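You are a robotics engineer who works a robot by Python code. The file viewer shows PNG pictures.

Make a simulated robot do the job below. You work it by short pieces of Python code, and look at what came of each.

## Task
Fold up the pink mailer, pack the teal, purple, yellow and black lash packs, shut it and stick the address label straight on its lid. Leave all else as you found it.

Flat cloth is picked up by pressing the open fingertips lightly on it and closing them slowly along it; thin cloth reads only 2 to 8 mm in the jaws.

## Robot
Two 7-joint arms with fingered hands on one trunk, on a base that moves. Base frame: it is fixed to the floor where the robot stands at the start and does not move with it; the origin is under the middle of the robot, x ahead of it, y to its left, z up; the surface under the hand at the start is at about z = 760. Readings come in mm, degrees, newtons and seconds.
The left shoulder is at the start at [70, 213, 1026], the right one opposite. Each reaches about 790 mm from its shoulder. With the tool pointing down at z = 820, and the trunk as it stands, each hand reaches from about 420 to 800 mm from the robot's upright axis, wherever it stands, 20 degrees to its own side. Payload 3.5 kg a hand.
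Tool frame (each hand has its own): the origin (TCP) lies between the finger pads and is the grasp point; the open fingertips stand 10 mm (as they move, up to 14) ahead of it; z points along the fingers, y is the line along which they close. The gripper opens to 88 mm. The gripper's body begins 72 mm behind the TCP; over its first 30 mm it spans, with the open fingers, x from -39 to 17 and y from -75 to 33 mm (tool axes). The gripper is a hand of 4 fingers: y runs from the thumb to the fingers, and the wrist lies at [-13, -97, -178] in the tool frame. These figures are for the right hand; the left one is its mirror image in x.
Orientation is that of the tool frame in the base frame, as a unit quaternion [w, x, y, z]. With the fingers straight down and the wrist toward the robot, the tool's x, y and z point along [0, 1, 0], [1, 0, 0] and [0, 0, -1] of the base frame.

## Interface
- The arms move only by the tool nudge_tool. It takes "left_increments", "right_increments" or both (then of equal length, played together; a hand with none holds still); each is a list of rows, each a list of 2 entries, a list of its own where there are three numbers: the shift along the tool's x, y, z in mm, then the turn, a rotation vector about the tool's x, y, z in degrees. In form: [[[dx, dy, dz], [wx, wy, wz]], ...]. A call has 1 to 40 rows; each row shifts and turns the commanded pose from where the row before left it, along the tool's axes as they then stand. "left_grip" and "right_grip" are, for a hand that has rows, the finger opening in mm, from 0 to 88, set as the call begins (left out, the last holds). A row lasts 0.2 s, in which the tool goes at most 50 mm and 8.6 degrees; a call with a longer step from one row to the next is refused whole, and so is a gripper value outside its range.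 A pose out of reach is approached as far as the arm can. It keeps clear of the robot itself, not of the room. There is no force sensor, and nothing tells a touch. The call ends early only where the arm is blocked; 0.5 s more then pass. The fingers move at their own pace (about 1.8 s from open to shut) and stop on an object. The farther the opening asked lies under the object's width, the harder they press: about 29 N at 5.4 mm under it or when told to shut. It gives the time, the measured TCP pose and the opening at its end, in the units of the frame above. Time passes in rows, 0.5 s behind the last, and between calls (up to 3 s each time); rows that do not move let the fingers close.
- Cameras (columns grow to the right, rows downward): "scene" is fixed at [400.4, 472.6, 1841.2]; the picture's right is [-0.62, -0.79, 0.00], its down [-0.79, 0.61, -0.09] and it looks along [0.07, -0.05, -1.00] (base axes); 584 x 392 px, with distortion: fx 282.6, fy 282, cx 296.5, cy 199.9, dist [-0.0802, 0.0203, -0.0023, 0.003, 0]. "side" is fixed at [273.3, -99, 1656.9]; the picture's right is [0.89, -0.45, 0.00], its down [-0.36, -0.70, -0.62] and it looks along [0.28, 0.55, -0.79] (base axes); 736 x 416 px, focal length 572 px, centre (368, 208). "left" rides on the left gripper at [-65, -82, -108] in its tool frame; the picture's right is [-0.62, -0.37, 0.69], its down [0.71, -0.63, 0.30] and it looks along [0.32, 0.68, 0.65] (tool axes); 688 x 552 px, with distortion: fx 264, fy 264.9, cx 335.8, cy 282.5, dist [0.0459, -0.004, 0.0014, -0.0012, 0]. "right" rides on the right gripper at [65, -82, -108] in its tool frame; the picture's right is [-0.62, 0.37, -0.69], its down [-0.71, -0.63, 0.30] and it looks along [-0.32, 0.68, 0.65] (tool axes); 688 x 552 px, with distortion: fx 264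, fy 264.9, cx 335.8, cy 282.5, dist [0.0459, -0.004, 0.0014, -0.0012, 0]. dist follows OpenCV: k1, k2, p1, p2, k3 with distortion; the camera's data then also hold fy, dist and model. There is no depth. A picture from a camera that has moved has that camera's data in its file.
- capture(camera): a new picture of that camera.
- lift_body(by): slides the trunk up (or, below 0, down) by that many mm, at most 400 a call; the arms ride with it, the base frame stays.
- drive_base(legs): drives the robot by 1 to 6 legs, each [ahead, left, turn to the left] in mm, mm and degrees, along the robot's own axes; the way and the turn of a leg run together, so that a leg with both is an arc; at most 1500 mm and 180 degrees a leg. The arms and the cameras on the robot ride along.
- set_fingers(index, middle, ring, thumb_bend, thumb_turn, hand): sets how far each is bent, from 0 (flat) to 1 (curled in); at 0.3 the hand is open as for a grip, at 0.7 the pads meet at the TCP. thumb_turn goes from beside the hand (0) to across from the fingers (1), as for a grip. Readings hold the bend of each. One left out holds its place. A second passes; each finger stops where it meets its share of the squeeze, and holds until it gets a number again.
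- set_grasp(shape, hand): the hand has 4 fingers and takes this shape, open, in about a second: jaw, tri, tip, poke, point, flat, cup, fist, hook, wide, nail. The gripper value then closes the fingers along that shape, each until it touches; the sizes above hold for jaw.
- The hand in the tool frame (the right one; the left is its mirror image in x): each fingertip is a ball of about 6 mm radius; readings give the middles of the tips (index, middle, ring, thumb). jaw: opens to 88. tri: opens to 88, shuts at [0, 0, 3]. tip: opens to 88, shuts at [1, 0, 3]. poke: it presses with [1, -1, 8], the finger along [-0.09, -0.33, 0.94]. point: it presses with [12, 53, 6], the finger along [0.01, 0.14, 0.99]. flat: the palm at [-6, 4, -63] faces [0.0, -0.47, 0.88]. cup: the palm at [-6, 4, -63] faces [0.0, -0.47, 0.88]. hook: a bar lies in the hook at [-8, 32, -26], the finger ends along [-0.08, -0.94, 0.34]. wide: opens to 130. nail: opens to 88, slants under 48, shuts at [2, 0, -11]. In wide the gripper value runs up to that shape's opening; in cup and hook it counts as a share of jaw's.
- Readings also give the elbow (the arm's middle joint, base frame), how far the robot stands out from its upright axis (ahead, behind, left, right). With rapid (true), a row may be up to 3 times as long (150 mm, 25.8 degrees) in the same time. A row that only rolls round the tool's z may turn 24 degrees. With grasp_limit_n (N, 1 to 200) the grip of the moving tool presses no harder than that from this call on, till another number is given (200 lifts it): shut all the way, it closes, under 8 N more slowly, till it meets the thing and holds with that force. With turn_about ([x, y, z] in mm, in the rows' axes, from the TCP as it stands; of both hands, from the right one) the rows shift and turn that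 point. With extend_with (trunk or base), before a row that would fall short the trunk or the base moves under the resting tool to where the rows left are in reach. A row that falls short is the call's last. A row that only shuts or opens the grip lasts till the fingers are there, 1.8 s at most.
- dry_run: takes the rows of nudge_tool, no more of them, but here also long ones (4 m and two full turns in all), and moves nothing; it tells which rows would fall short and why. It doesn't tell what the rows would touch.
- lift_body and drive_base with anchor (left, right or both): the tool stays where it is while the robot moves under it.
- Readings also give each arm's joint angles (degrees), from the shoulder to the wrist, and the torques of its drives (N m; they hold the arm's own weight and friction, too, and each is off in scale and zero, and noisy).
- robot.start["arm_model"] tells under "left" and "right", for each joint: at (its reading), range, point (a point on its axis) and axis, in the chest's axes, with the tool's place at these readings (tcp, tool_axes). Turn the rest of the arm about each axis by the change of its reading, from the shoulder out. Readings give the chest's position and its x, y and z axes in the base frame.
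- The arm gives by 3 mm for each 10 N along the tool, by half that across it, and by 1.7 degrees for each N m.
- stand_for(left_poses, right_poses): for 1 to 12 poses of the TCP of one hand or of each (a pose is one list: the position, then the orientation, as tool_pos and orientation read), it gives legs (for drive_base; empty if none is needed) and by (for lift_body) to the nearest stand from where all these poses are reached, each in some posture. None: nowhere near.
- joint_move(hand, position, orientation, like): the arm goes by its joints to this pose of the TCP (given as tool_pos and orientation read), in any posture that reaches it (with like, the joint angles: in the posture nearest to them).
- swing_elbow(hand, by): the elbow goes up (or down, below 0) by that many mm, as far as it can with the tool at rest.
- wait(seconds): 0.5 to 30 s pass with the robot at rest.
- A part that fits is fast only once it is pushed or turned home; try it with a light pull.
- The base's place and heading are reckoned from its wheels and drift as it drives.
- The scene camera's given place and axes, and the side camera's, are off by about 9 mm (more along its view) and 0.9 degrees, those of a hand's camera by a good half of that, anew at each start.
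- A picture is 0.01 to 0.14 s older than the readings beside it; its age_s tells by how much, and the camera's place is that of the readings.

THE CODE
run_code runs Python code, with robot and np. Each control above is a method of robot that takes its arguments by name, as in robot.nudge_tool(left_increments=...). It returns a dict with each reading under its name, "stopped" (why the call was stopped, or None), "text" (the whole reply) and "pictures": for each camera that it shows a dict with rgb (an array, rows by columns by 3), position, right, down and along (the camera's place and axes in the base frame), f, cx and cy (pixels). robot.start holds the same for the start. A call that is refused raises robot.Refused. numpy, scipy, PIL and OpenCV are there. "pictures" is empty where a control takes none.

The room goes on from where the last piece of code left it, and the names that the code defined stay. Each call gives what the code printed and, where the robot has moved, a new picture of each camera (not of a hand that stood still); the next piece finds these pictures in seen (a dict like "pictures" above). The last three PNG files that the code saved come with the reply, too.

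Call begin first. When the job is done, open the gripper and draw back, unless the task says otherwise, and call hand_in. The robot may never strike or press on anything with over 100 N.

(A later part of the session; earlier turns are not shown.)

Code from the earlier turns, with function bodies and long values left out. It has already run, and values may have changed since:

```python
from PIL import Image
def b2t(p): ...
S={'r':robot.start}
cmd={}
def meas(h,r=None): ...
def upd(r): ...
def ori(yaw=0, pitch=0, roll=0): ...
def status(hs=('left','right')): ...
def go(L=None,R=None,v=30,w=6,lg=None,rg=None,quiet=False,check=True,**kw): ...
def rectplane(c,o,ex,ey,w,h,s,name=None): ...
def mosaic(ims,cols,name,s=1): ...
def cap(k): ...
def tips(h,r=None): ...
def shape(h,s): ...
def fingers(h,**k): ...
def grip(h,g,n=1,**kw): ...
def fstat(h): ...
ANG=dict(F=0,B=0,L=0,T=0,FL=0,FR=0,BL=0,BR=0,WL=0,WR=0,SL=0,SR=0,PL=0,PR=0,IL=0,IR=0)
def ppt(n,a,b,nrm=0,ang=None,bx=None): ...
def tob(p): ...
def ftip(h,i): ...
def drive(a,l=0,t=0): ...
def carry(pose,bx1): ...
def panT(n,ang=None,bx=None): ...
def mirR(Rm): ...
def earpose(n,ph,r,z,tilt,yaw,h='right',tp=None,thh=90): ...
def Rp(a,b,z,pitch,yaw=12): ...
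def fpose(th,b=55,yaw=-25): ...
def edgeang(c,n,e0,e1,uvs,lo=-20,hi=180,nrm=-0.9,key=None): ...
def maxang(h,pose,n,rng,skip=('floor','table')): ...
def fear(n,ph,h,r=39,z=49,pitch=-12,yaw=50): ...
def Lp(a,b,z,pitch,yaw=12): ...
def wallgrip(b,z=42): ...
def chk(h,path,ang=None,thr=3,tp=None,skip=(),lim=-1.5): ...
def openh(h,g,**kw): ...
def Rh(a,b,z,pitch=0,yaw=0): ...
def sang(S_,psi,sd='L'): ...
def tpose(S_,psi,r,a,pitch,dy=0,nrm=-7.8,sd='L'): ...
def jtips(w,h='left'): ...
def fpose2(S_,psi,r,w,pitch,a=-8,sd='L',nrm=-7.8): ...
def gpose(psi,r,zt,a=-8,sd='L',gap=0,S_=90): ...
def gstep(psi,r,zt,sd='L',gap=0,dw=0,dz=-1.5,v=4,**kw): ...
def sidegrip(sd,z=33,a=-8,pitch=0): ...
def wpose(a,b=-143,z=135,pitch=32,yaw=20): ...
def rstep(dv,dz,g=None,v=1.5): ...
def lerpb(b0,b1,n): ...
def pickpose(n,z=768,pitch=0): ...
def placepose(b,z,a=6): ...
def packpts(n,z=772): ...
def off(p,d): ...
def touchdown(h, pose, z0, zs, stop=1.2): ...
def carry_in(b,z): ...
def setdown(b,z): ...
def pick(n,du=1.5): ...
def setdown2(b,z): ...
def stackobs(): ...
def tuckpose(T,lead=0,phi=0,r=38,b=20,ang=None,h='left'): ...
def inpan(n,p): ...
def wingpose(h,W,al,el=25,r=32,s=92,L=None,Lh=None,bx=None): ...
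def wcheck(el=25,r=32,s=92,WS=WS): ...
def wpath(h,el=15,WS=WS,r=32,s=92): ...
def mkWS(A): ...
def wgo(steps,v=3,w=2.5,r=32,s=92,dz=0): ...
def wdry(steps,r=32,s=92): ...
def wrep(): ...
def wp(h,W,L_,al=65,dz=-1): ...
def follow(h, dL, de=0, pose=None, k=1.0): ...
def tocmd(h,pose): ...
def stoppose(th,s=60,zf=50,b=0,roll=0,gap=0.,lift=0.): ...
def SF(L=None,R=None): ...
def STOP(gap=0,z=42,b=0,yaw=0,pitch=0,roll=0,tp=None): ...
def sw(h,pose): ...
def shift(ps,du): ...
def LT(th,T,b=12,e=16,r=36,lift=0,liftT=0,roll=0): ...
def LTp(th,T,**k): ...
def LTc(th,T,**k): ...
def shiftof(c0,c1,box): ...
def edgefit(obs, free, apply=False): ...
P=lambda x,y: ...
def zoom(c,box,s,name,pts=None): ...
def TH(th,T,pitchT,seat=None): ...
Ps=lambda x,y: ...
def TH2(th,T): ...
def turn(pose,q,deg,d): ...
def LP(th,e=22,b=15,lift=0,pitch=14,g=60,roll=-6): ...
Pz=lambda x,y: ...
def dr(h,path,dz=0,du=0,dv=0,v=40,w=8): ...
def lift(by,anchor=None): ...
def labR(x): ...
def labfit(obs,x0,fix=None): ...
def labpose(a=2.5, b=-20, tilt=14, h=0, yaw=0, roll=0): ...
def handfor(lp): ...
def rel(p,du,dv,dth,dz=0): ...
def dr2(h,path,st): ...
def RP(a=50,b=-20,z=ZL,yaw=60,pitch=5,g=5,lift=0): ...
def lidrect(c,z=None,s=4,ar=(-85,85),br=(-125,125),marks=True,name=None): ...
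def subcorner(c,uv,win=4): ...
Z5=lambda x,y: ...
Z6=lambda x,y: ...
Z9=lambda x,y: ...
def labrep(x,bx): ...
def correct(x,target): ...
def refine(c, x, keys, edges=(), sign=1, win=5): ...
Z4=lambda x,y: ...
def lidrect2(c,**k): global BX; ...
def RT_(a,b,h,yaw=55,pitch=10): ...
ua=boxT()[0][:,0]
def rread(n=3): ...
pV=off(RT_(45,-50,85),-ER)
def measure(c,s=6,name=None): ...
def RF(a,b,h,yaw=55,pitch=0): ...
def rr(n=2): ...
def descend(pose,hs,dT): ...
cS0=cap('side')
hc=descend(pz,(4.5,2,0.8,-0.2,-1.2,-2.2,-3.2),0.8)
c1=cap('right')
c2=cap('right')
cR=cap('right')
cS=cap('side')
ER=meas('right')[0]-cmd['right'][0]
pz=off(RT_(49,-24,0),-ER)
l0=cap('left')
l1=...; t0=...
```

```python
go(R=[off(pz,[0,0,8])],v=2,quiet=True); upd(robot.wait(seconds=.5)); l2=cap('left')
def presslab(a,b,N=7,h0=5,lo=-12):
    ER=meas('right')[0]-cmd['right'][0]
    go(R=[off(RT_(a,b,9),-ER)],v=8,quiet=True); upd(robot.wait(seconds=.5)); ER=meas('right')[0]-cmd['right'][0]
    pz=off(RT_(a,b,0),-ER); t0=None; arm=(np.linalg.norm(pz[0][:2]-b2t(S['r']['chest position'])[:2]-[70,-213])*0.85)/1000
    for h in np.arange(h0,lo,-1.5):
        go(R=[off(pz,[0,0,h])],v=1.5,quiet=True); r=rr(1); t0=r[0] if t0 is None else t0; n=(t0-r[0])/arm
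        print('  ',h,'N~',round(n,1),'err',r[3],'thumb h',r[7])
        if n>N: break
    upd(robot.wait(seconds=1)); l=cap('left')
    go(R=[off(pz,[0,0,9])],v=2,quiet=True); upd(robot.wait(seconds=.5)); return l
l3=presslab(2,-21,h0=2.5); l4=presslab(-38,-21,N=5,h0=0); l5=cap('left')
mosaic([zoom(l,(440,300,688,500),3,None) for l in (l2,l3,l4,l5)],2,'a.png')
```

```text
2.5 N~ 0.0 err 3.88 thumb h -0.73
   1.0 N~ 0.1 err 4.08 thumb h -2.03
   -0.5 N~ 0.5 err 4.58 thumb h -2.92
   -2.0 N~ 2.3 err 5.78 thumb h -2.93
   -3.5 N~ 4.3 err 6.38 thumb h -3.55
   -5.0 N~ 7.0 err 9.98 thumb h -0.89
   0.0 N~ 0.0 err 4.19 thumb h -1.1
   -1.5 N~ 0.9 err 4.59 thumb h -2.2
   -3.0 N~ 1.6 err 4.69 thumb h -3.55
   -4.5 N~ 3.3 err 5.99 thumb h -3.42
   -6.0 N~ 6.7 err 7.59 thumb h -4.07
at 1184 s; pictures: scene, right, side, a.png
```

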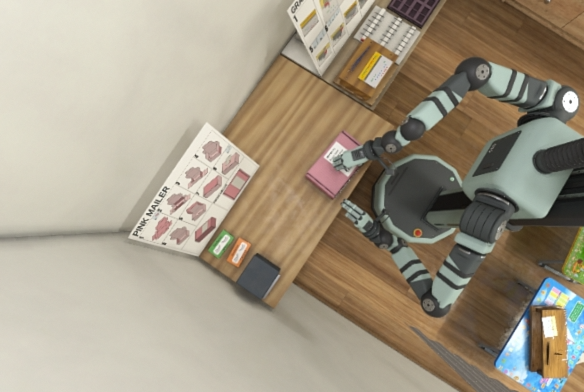

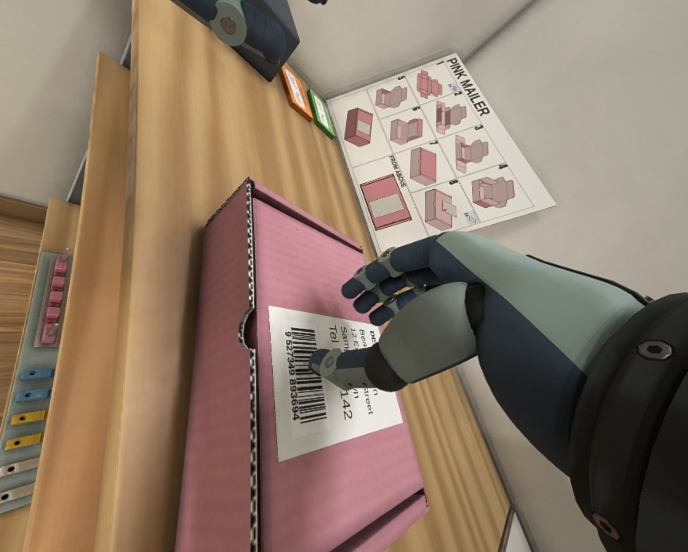

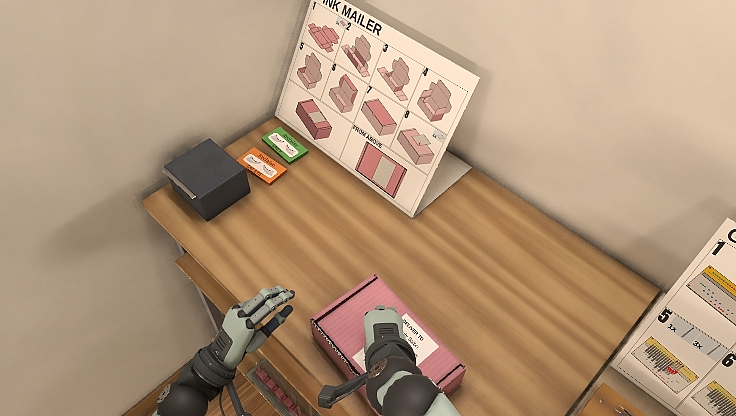

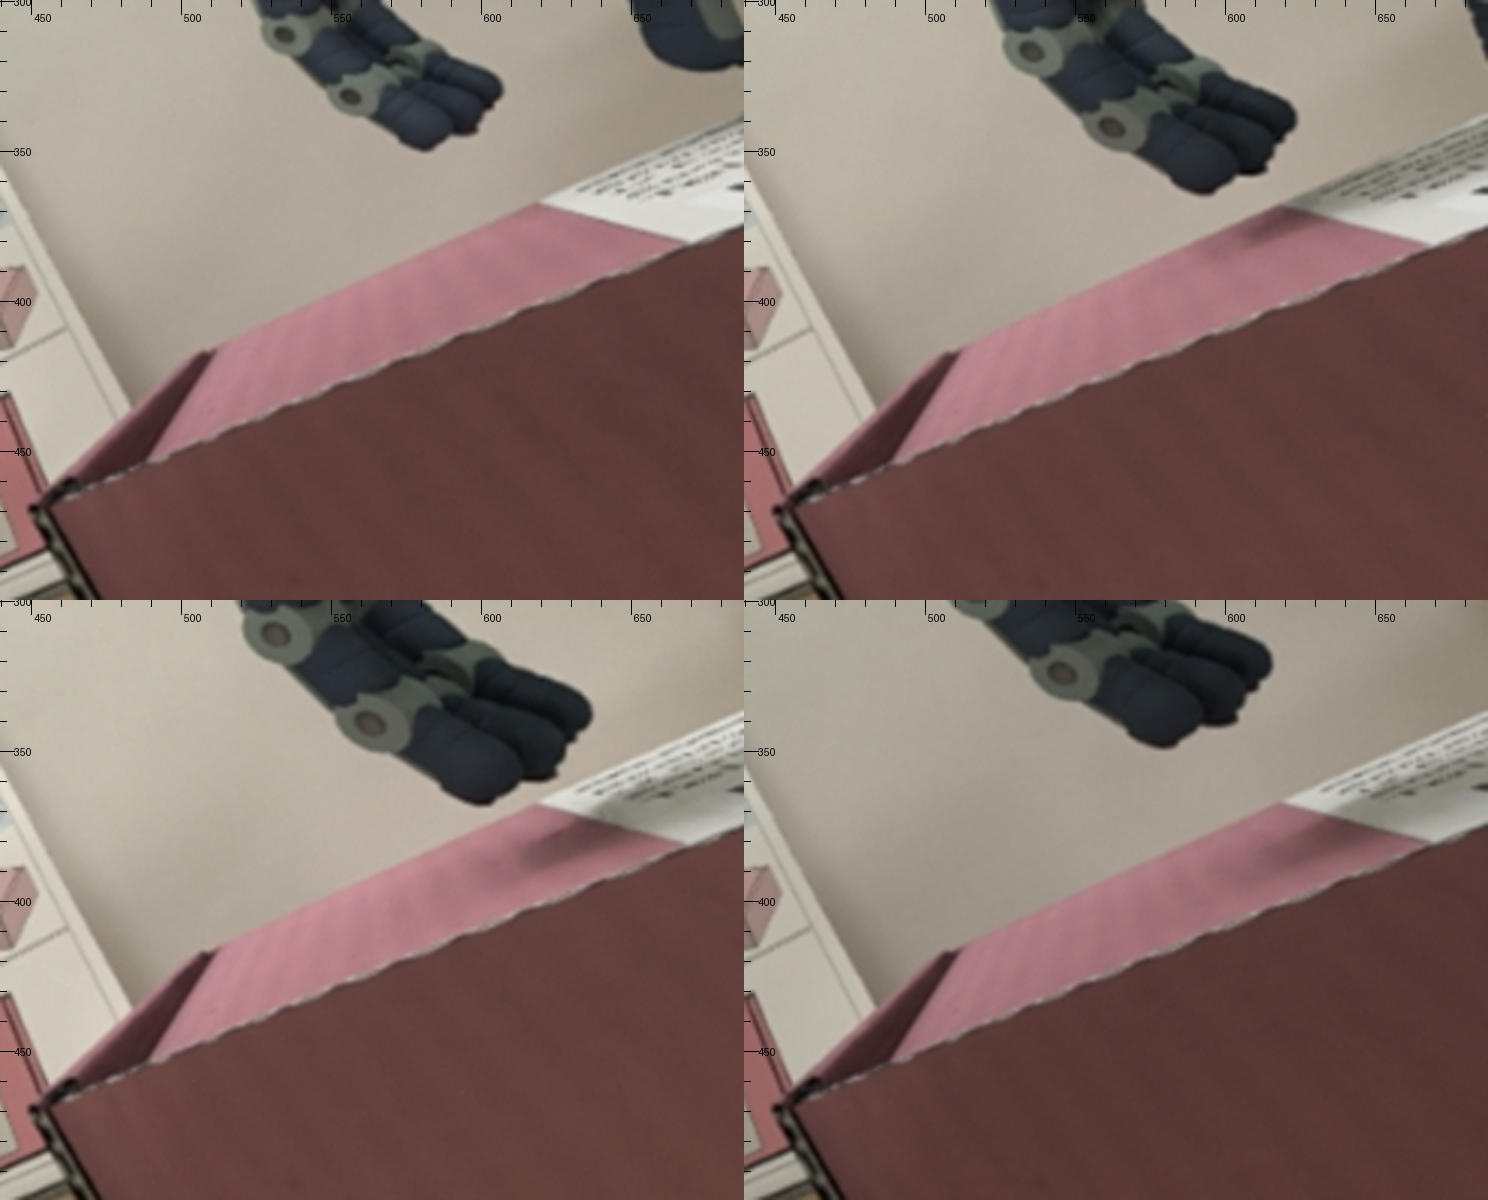

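```python
ER=meas('right')[0]-cmd['right'][0]
go(R=[off(RF(-5,-20,12,pitch=2),-ER),off(RF(-5,-20,6,pitch=2),-ER)],v=6,w=2,quiet=True); upd(robot.wait(seconds=.5))
ER=meas('right')[0]-cmd['right'][0]; pz=off(RF(-5,-20,0,pitch=2),-ER); cS0=cap('side'); t0=None; log=[]
for h in (3,0,-1.5,-3,-4.5,-6,-7.5,-9):
    go(R=[off(pz,[0,0,h])],v=1.5,quiet=True); r=rr(1); t0=r[0] if t0 is None else t0; n=(t0-r[0])/0.5; log.append((h,n)); print(h,'N~',round(n,1),r)
    if n>12: break
upd(robot.wait(seconds=1.5))
hs,ns=np.array(log).T; h4=float(np.interp(4.5,np.maximum.accumulate(ns),hs)); go(R=[off(pz,[0,0,h4])],v=1.5,quiet=True); r=rr(1); print('N~',(t0-r[0])/0.5)
c1=cap('right')
go(R=[off(cmd['right'],ua*7)],v=0.7,quiet=True); print(rr(1)); c2=cap('right')
go(R=[off(cmd['right'],[0,0,10])],v=2,quiet=True)
go(R=[off(cmd['right'],[0,0,25]),pV],v=12); upd(robot.wait(seconds=.5))
cR=cap('right'); cS=cap('side')
print('box corner shift in side cam',shiftof(cS0,cS,(300,308,325,335)),shiftof(cS0,cS,(362,266,390,290)))
mosaic([lidrect2(cS,s=3.5),lidrect2(cR,s=3.5)],2,'b.png'); mosaic([Image.fromarray(c1['rgb']),Image.fromarray(c2['rgb'])],2,'a.png')
```

```text
3 N~ 0.0 [13.31  2.51 -1.39  3.9   6.27  5.22  7.97  3.31]
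0 N~ 0.2 [13.19  2.32 -1.37  3.9   3.27  2.22  4.97  0.31]
-1.5 N~ 0.6 [13.01  2.6  -1.4   5.5   3.37  2.32  5.07  0.41]
-3 N~ 0.6 [13.    2.29 -1.29  4.    0.37 -0.68  2.07 -2.59]
-4.5 N~ 2.1 [12.24  1.8  -1.28  3.9  -1.24 -2.31  0.41 -4.17]
-6 N~ 3.6 [11.51  1.41 -0.97  5.6  -1.25 -2.3   0.45 -4.36]
-7.5 N~ 5.6 [10.52  1.03 -0.55  6.9  -1.39 -2.43  0.34 -3.3 ]
-9 N~ 8.0 [ 9.31  0.97  0.04  8.   -1.69 -2.76 -0.03 -3.83]
N~ 6.02
[11.17  2.59 -1.75  6.48 -1.1  -2.2   0.49 -3.49]
R [581.6  29.5 925.2] [48.9 10.5  0.3] err [ 5.9 -2.   3.9] 0.7 g 40.9 J [110, -12, 78, 57, 43, -4, -59] elb [ 356. -311. 1125.]
box corner shift in side cam [-0.03  0.04] [-0.04 -0.01]
at 1205 s; pictures: scene, right, side, b.png, a.png
```

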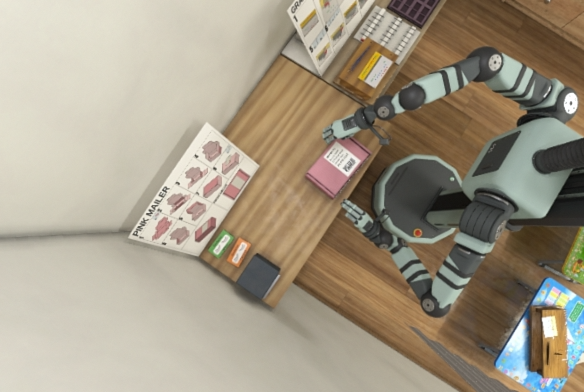

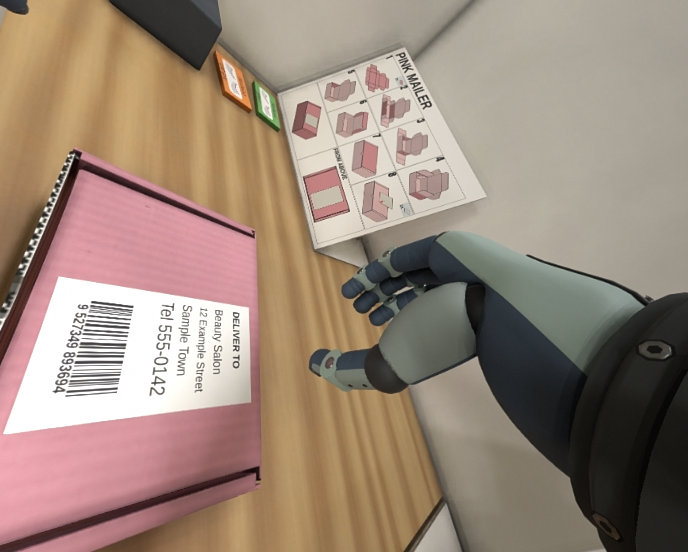

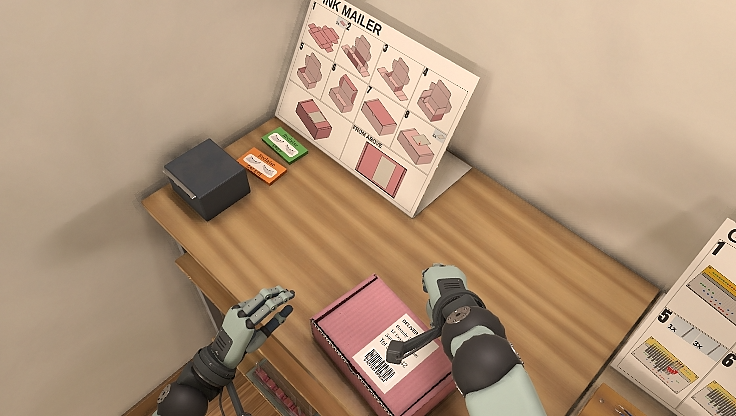

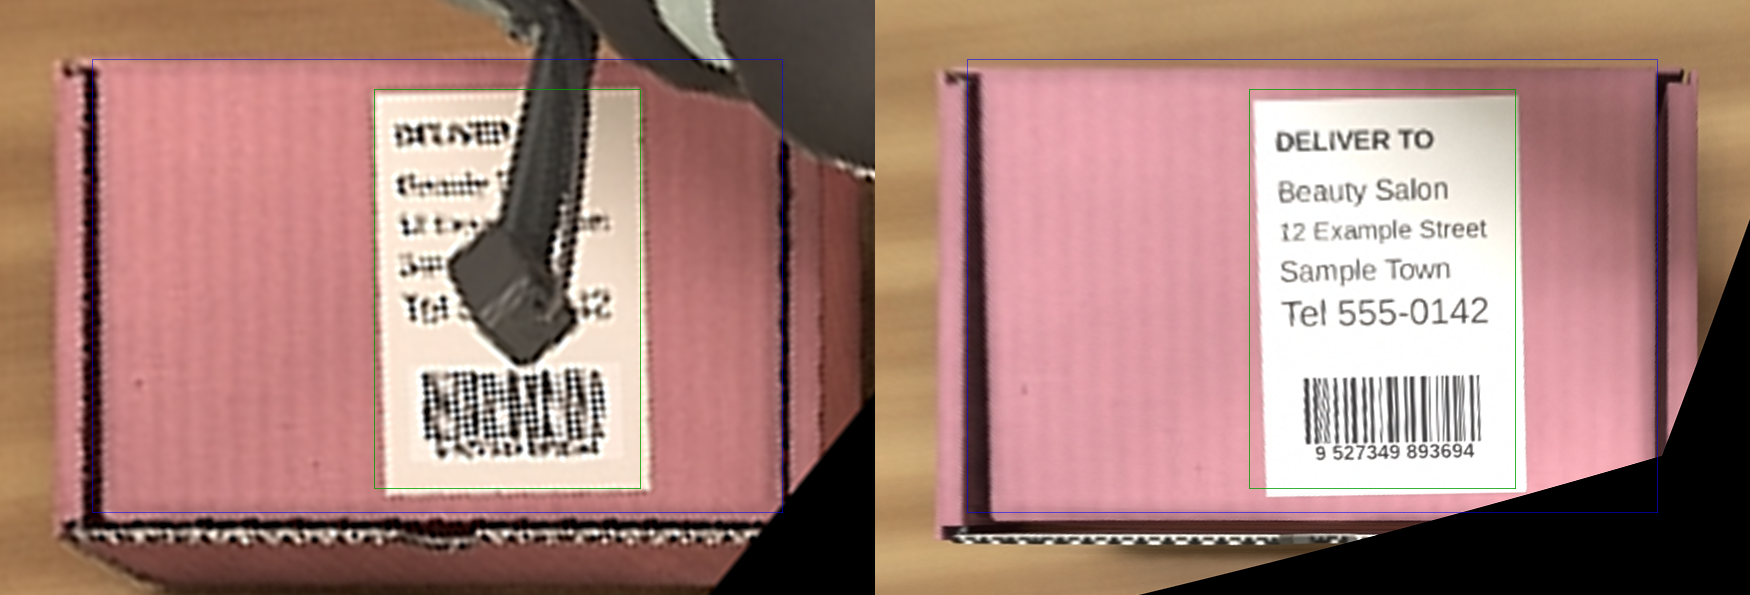

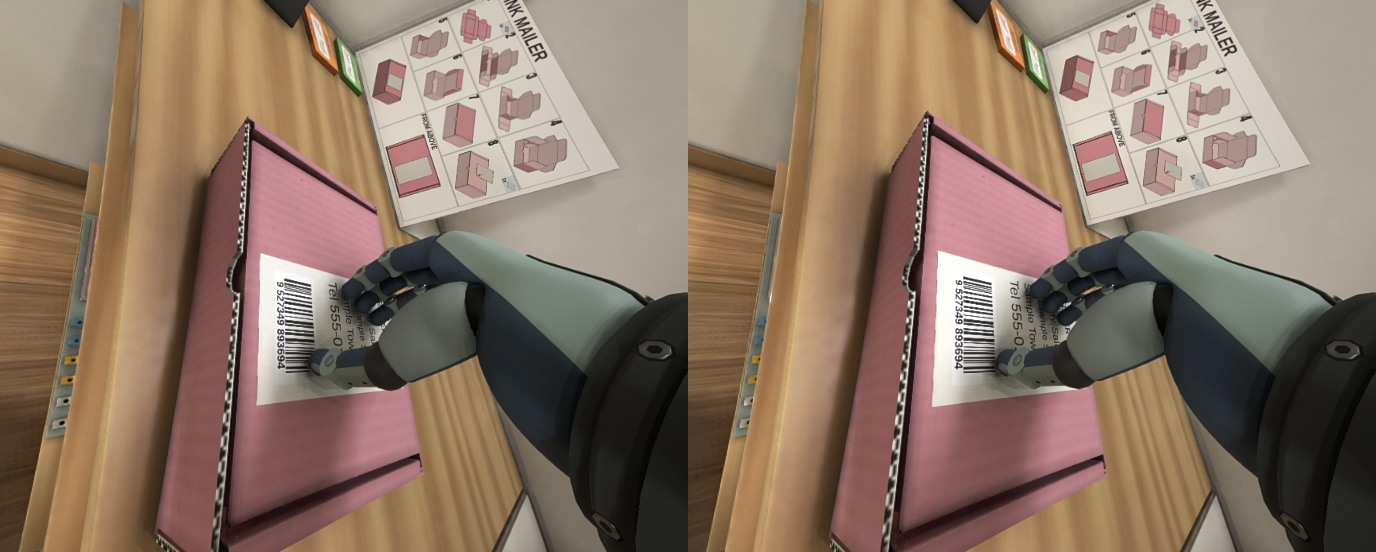

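```python
ER=meas('right')[0]-cmd['right'][0]
go(R=[off(RF(3,-20,30,pitch=1),-ER),off(RF(3,-20,6,pitch=1),-ER)],v=8,w=2,quiet=True); upd(robot.wait(seconds=.5))
ER=meas('right')[0]-cmd['right'][0]; pz=off(RF(3,-20,0,pitch=1),-ER); t0=None
for h in (3,-3,-6,-8,-9.5,-11,-12.5):
    go(R=[off(pz,[0,0,h])],v=1.5,quiet=True); r=rr(1); t0=r[0] if t0 is None else t0; n=(t0-r[0])/0.5; print(h,'N~',round(n,1),r)
    if n>12: break
upd(robot.wait(seconds=1.5))
go(R=[off(pz,[0,0,8])],v=2,quiet=True)
go(R=[off(cmd['right'],[0,0,25]),pV],v=12); upd(robot.wait(seconds=.5))
cR=cap('right'); cS=cap('side'); cl=cap('left')
# label against lid, on the lid's own slightly sloping plane
ANG.update(B=88,L=94.2,T=86)
def lidrect3(c,s=5):
    Rl,t=panT('L'); o=ppt('L',131-12,122,-1.9); o[2]+=0.3
    return rectplane(c,o,-Rl[:,1],Rl[:,0],244,155,s)
lidrect3(cR).save('b.png'); zoom(cl,(400,280,688,552),4,'a.png')
m4=measure(cR); measure(cS)
```

```text
3 N~ 0.0 [13.56  2.19 -1.41  4.66  4.78  3.75  6.51  3.79]
-3 N~ 1.5 [12.79  2.43 -1.02  3.76 -2.12 -3.15 -0.39 -3.11]
-6 N~ 7.0 [10.08  0.76 -0.62  7.86 -0.91 -2.22  0.91 -2.8 ]
-8 N~ 9.3 [ 8.91  1.59  0.   10.56 -0.21 -1.04  1.55 -2.78]
-9.5 N~ 11.7 [ 7.72  0.84  0.52 10.66 -1.56 -2.24  0.25 -4.25]
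-11 N~ 14.4 [ 6.37  1.26  0.33 11.86 -1.81 -2.72 -0.06 -3.21]
R [582.9  30.8 925.9] [48.7 10.5  0.3] err [ 7.1 -0.7  4.6] 0.8 g 40.5 J [110, -12, 78, 57, 42, -4, -59] elb [ 354. -307. 1130.]
{'labL': (np.float64(17.0), np.float64(1.81)), 'labR': (np.float64(-58.0), np.float64(1.26)), 'labF': (np.float64(57.0), np.float64(0.99)), 'labN': (np.float64(-56.0), np.float64(0.9)), 'lidL': (np.float64(95.0), np.float64(1.45)), 'lidR': (np.float64(-96.0), np.float64(0.0)), 'lidB': (np.float64(66.17), np.float64(-0.0)), 'lidF': (np.float64(-63.17), np.float64(0.16))}
{'labL': (np.float64(16.67), np.float64(1.71)), 'labR': (np.float64(-59.17), np.float64(1.51)), 'labF': (np.float64(58.67), np.float64(1.07)), 'labN': (np.float64(-55.67), np.float64(1.08)), 'lidL': (np.float64(96.67), np.float64(0.76)), 'lidR': (np.float64(-98.0), np.float64(0.5)), 'lidB': (np.float64(68.17), np.float64(-0.0)), 'lidF': (np.float64(-63.5), np.float64(-0.0))}
at 1223 s; pictures: scene, side, b.png, a.png
```

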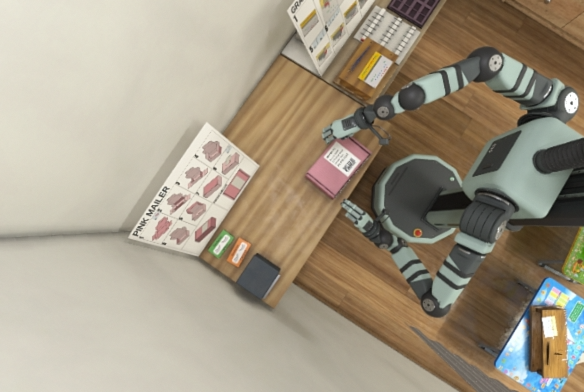

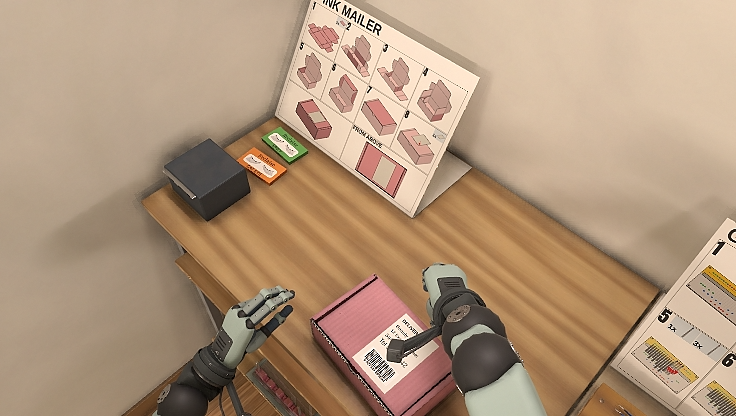

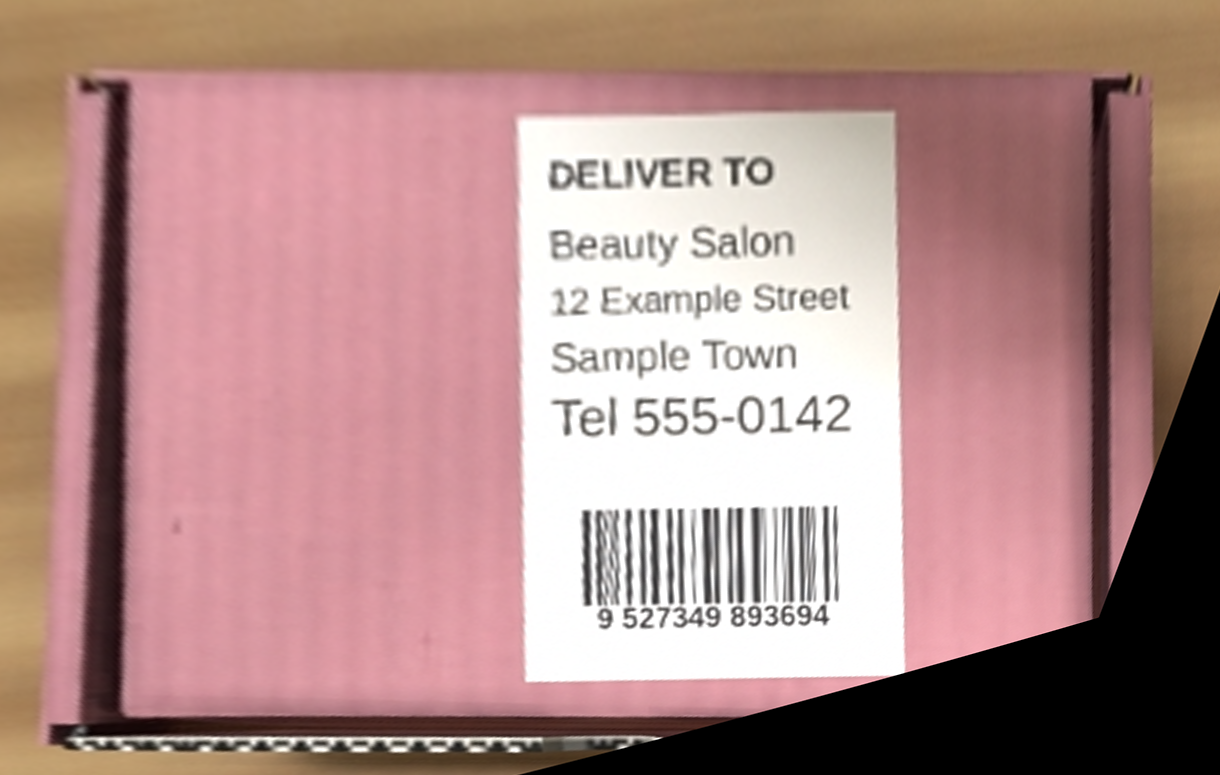

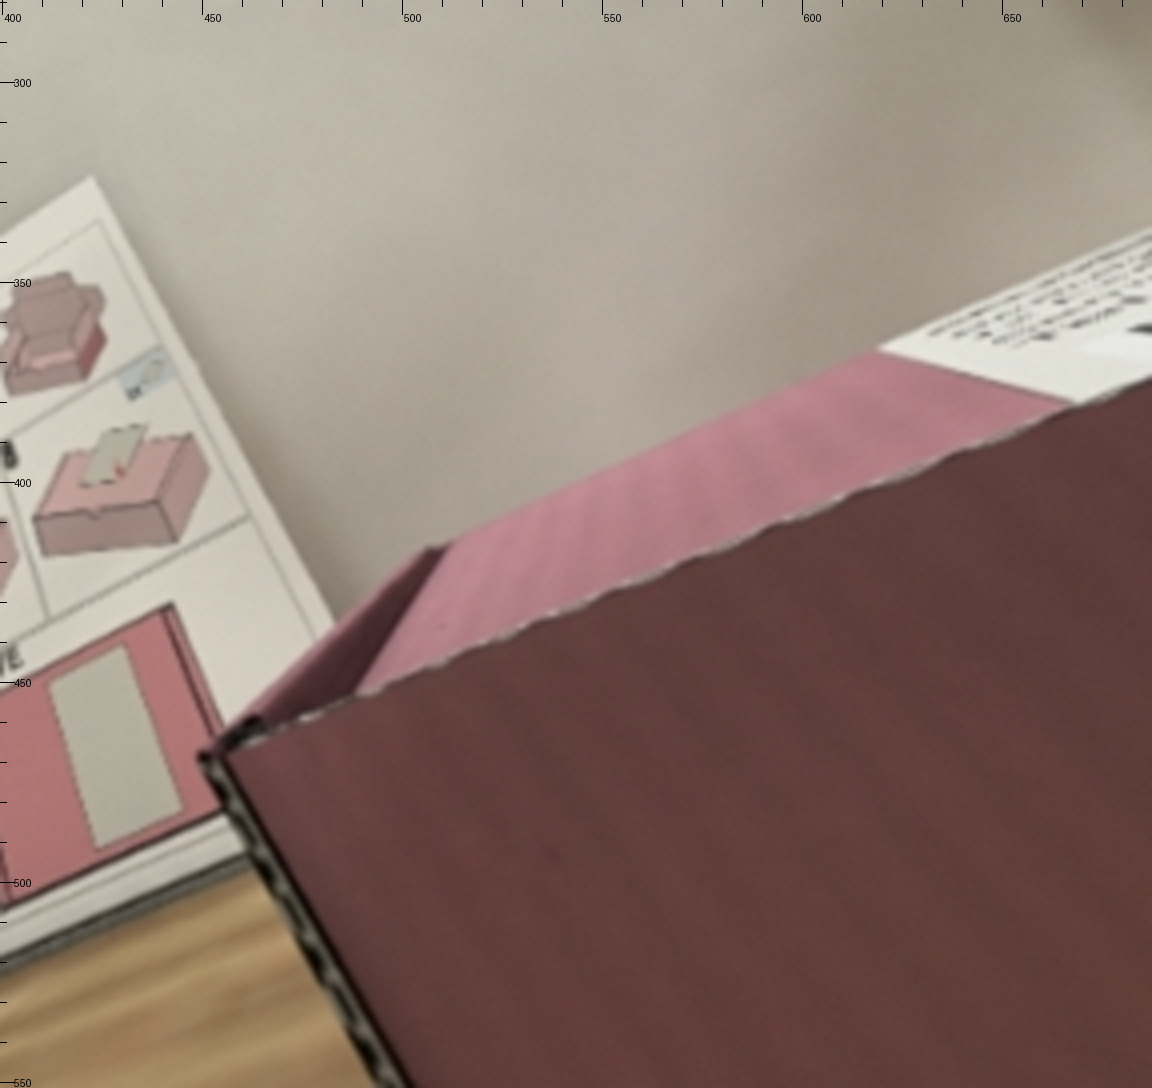

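```python
import inspect
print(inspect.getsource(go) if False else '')
print({h:(np.round(cmd[h][0],1)) for h in cmd})
try:
    status()
except Exception as e:
    print('status err',e)
```

```text
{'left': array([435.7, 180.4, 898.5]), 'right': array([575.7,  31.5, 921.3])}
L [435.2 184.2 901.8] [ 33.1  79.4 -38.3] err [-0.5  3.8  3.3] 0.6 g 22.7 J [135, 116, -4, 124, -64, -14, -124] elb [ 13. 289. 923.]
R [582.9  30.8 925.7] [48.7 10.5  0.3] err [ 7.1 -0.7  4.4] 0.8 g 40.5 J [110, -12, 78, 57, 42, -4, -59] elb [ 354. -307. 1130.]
at 1223 s; pictures: none, as the robot has not moved
```

```python
p,Rr=cmd['right']
go(R=[(p+np.array([0,0,50.]),Rr),(np.array([520,-120,1000.]),ori(30,5,0))])
grip('right',88)
status()
```

```text
R [ 525.1 -123.6 1001.9] [29.4  5.3  0.5] err [ 5.1 -3.6  1.9] 0.8 g 40.5 J [123, 12, 89, 93, 68, 2, -32] elb [ 336. -431. 1198.]
L [435.2 184.2 901.8] [ 33.1  79.5 -38.3] err [-0.5  3.8  3.3] 0.5 g 22.7 J [135, 116, -4, 125, -64, -13, -124] elb [ 15. 288. 925.]
R [ 525.  -123.5 1001.8] [29.3  5.2  0.5] err [ 5.  -3.5  1.8] 0.8 g 86.7 J [123, 12, 89, 93, 68, 2, -32] elb [ 336. -431. 1198.]
at 1226 s; pictures: scene, right, side
```

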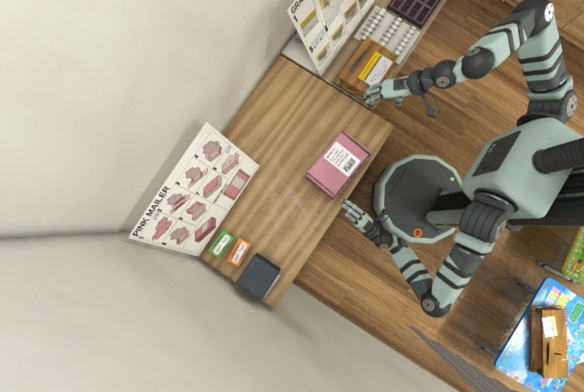

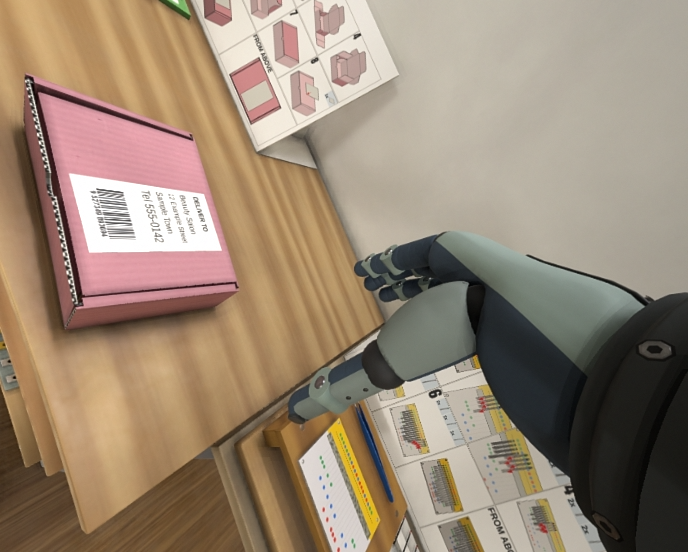

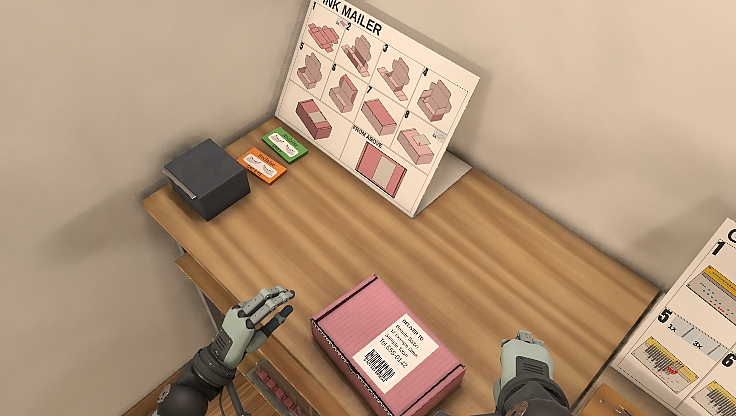

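```python
go(L=[off(cmd['left'],[-15,50,45])])
fingers('left',index=.3,middle=.3,ring=.3,thumb_bend=.3)
shape('left','jaw')
grip('left',88)
robot.wait(seconds=5)
status()
try: fstat('left')
except Exception as e: print(e)
```

```text
L [421.3 235.7 946.3] [ 33.   79.4 -38.4] err [0.6 5.2 2.8] 0.7 g 22.7 J [107, 113, 28, 125, -64, -12, -111] elb [ -5. 302. 978.]
L [421.1 235.5 946.2] [ 33.   79.5 -38.4] err [0.5 5.1 2.7] 0.6 g 82.0 J [107, 113, 28, 125, -64, -12, -111] elb [ -7. 301. 981.]
R [ 525.  -123.5 1001.8] [29.3  5.2  0.5] err [ 5.  -3.5  1.8] 0.8 g 86.7 J [123, 12, 89, 93, 68, 2, -32] elb [ 336. -431. 1198.]
left jaw 82.0 [0.31, 0.3, 0.3, 0.34, 0.97] [[-4.7, 47.9, 2.5], [9.0, 49.6, 3.0], [22.9, 50.0, -0.3], [-0.3, -49.2, 0.8]]
at 1235 s; pictures: scene, left, side
```

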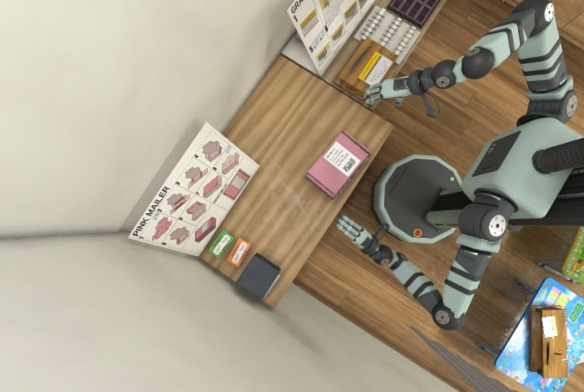

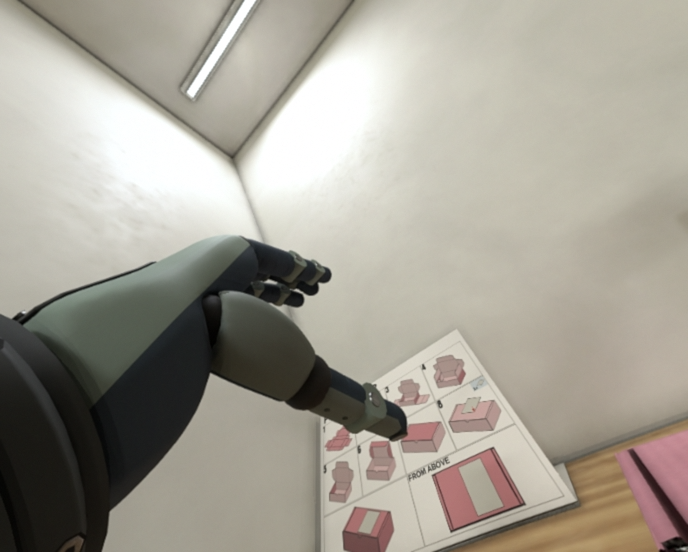

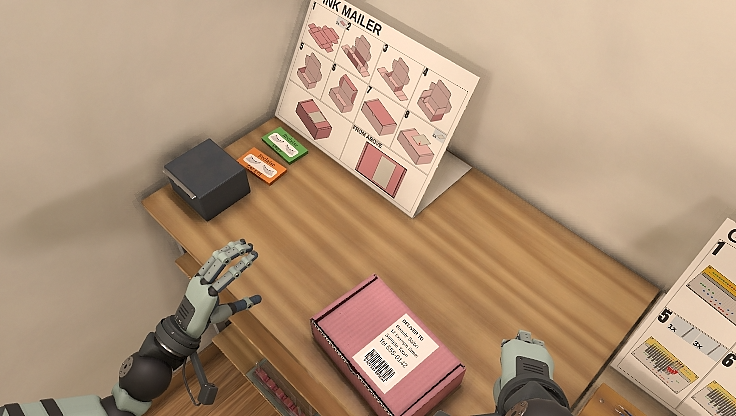

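Request:
hand_in()

```text
Handed in.
```

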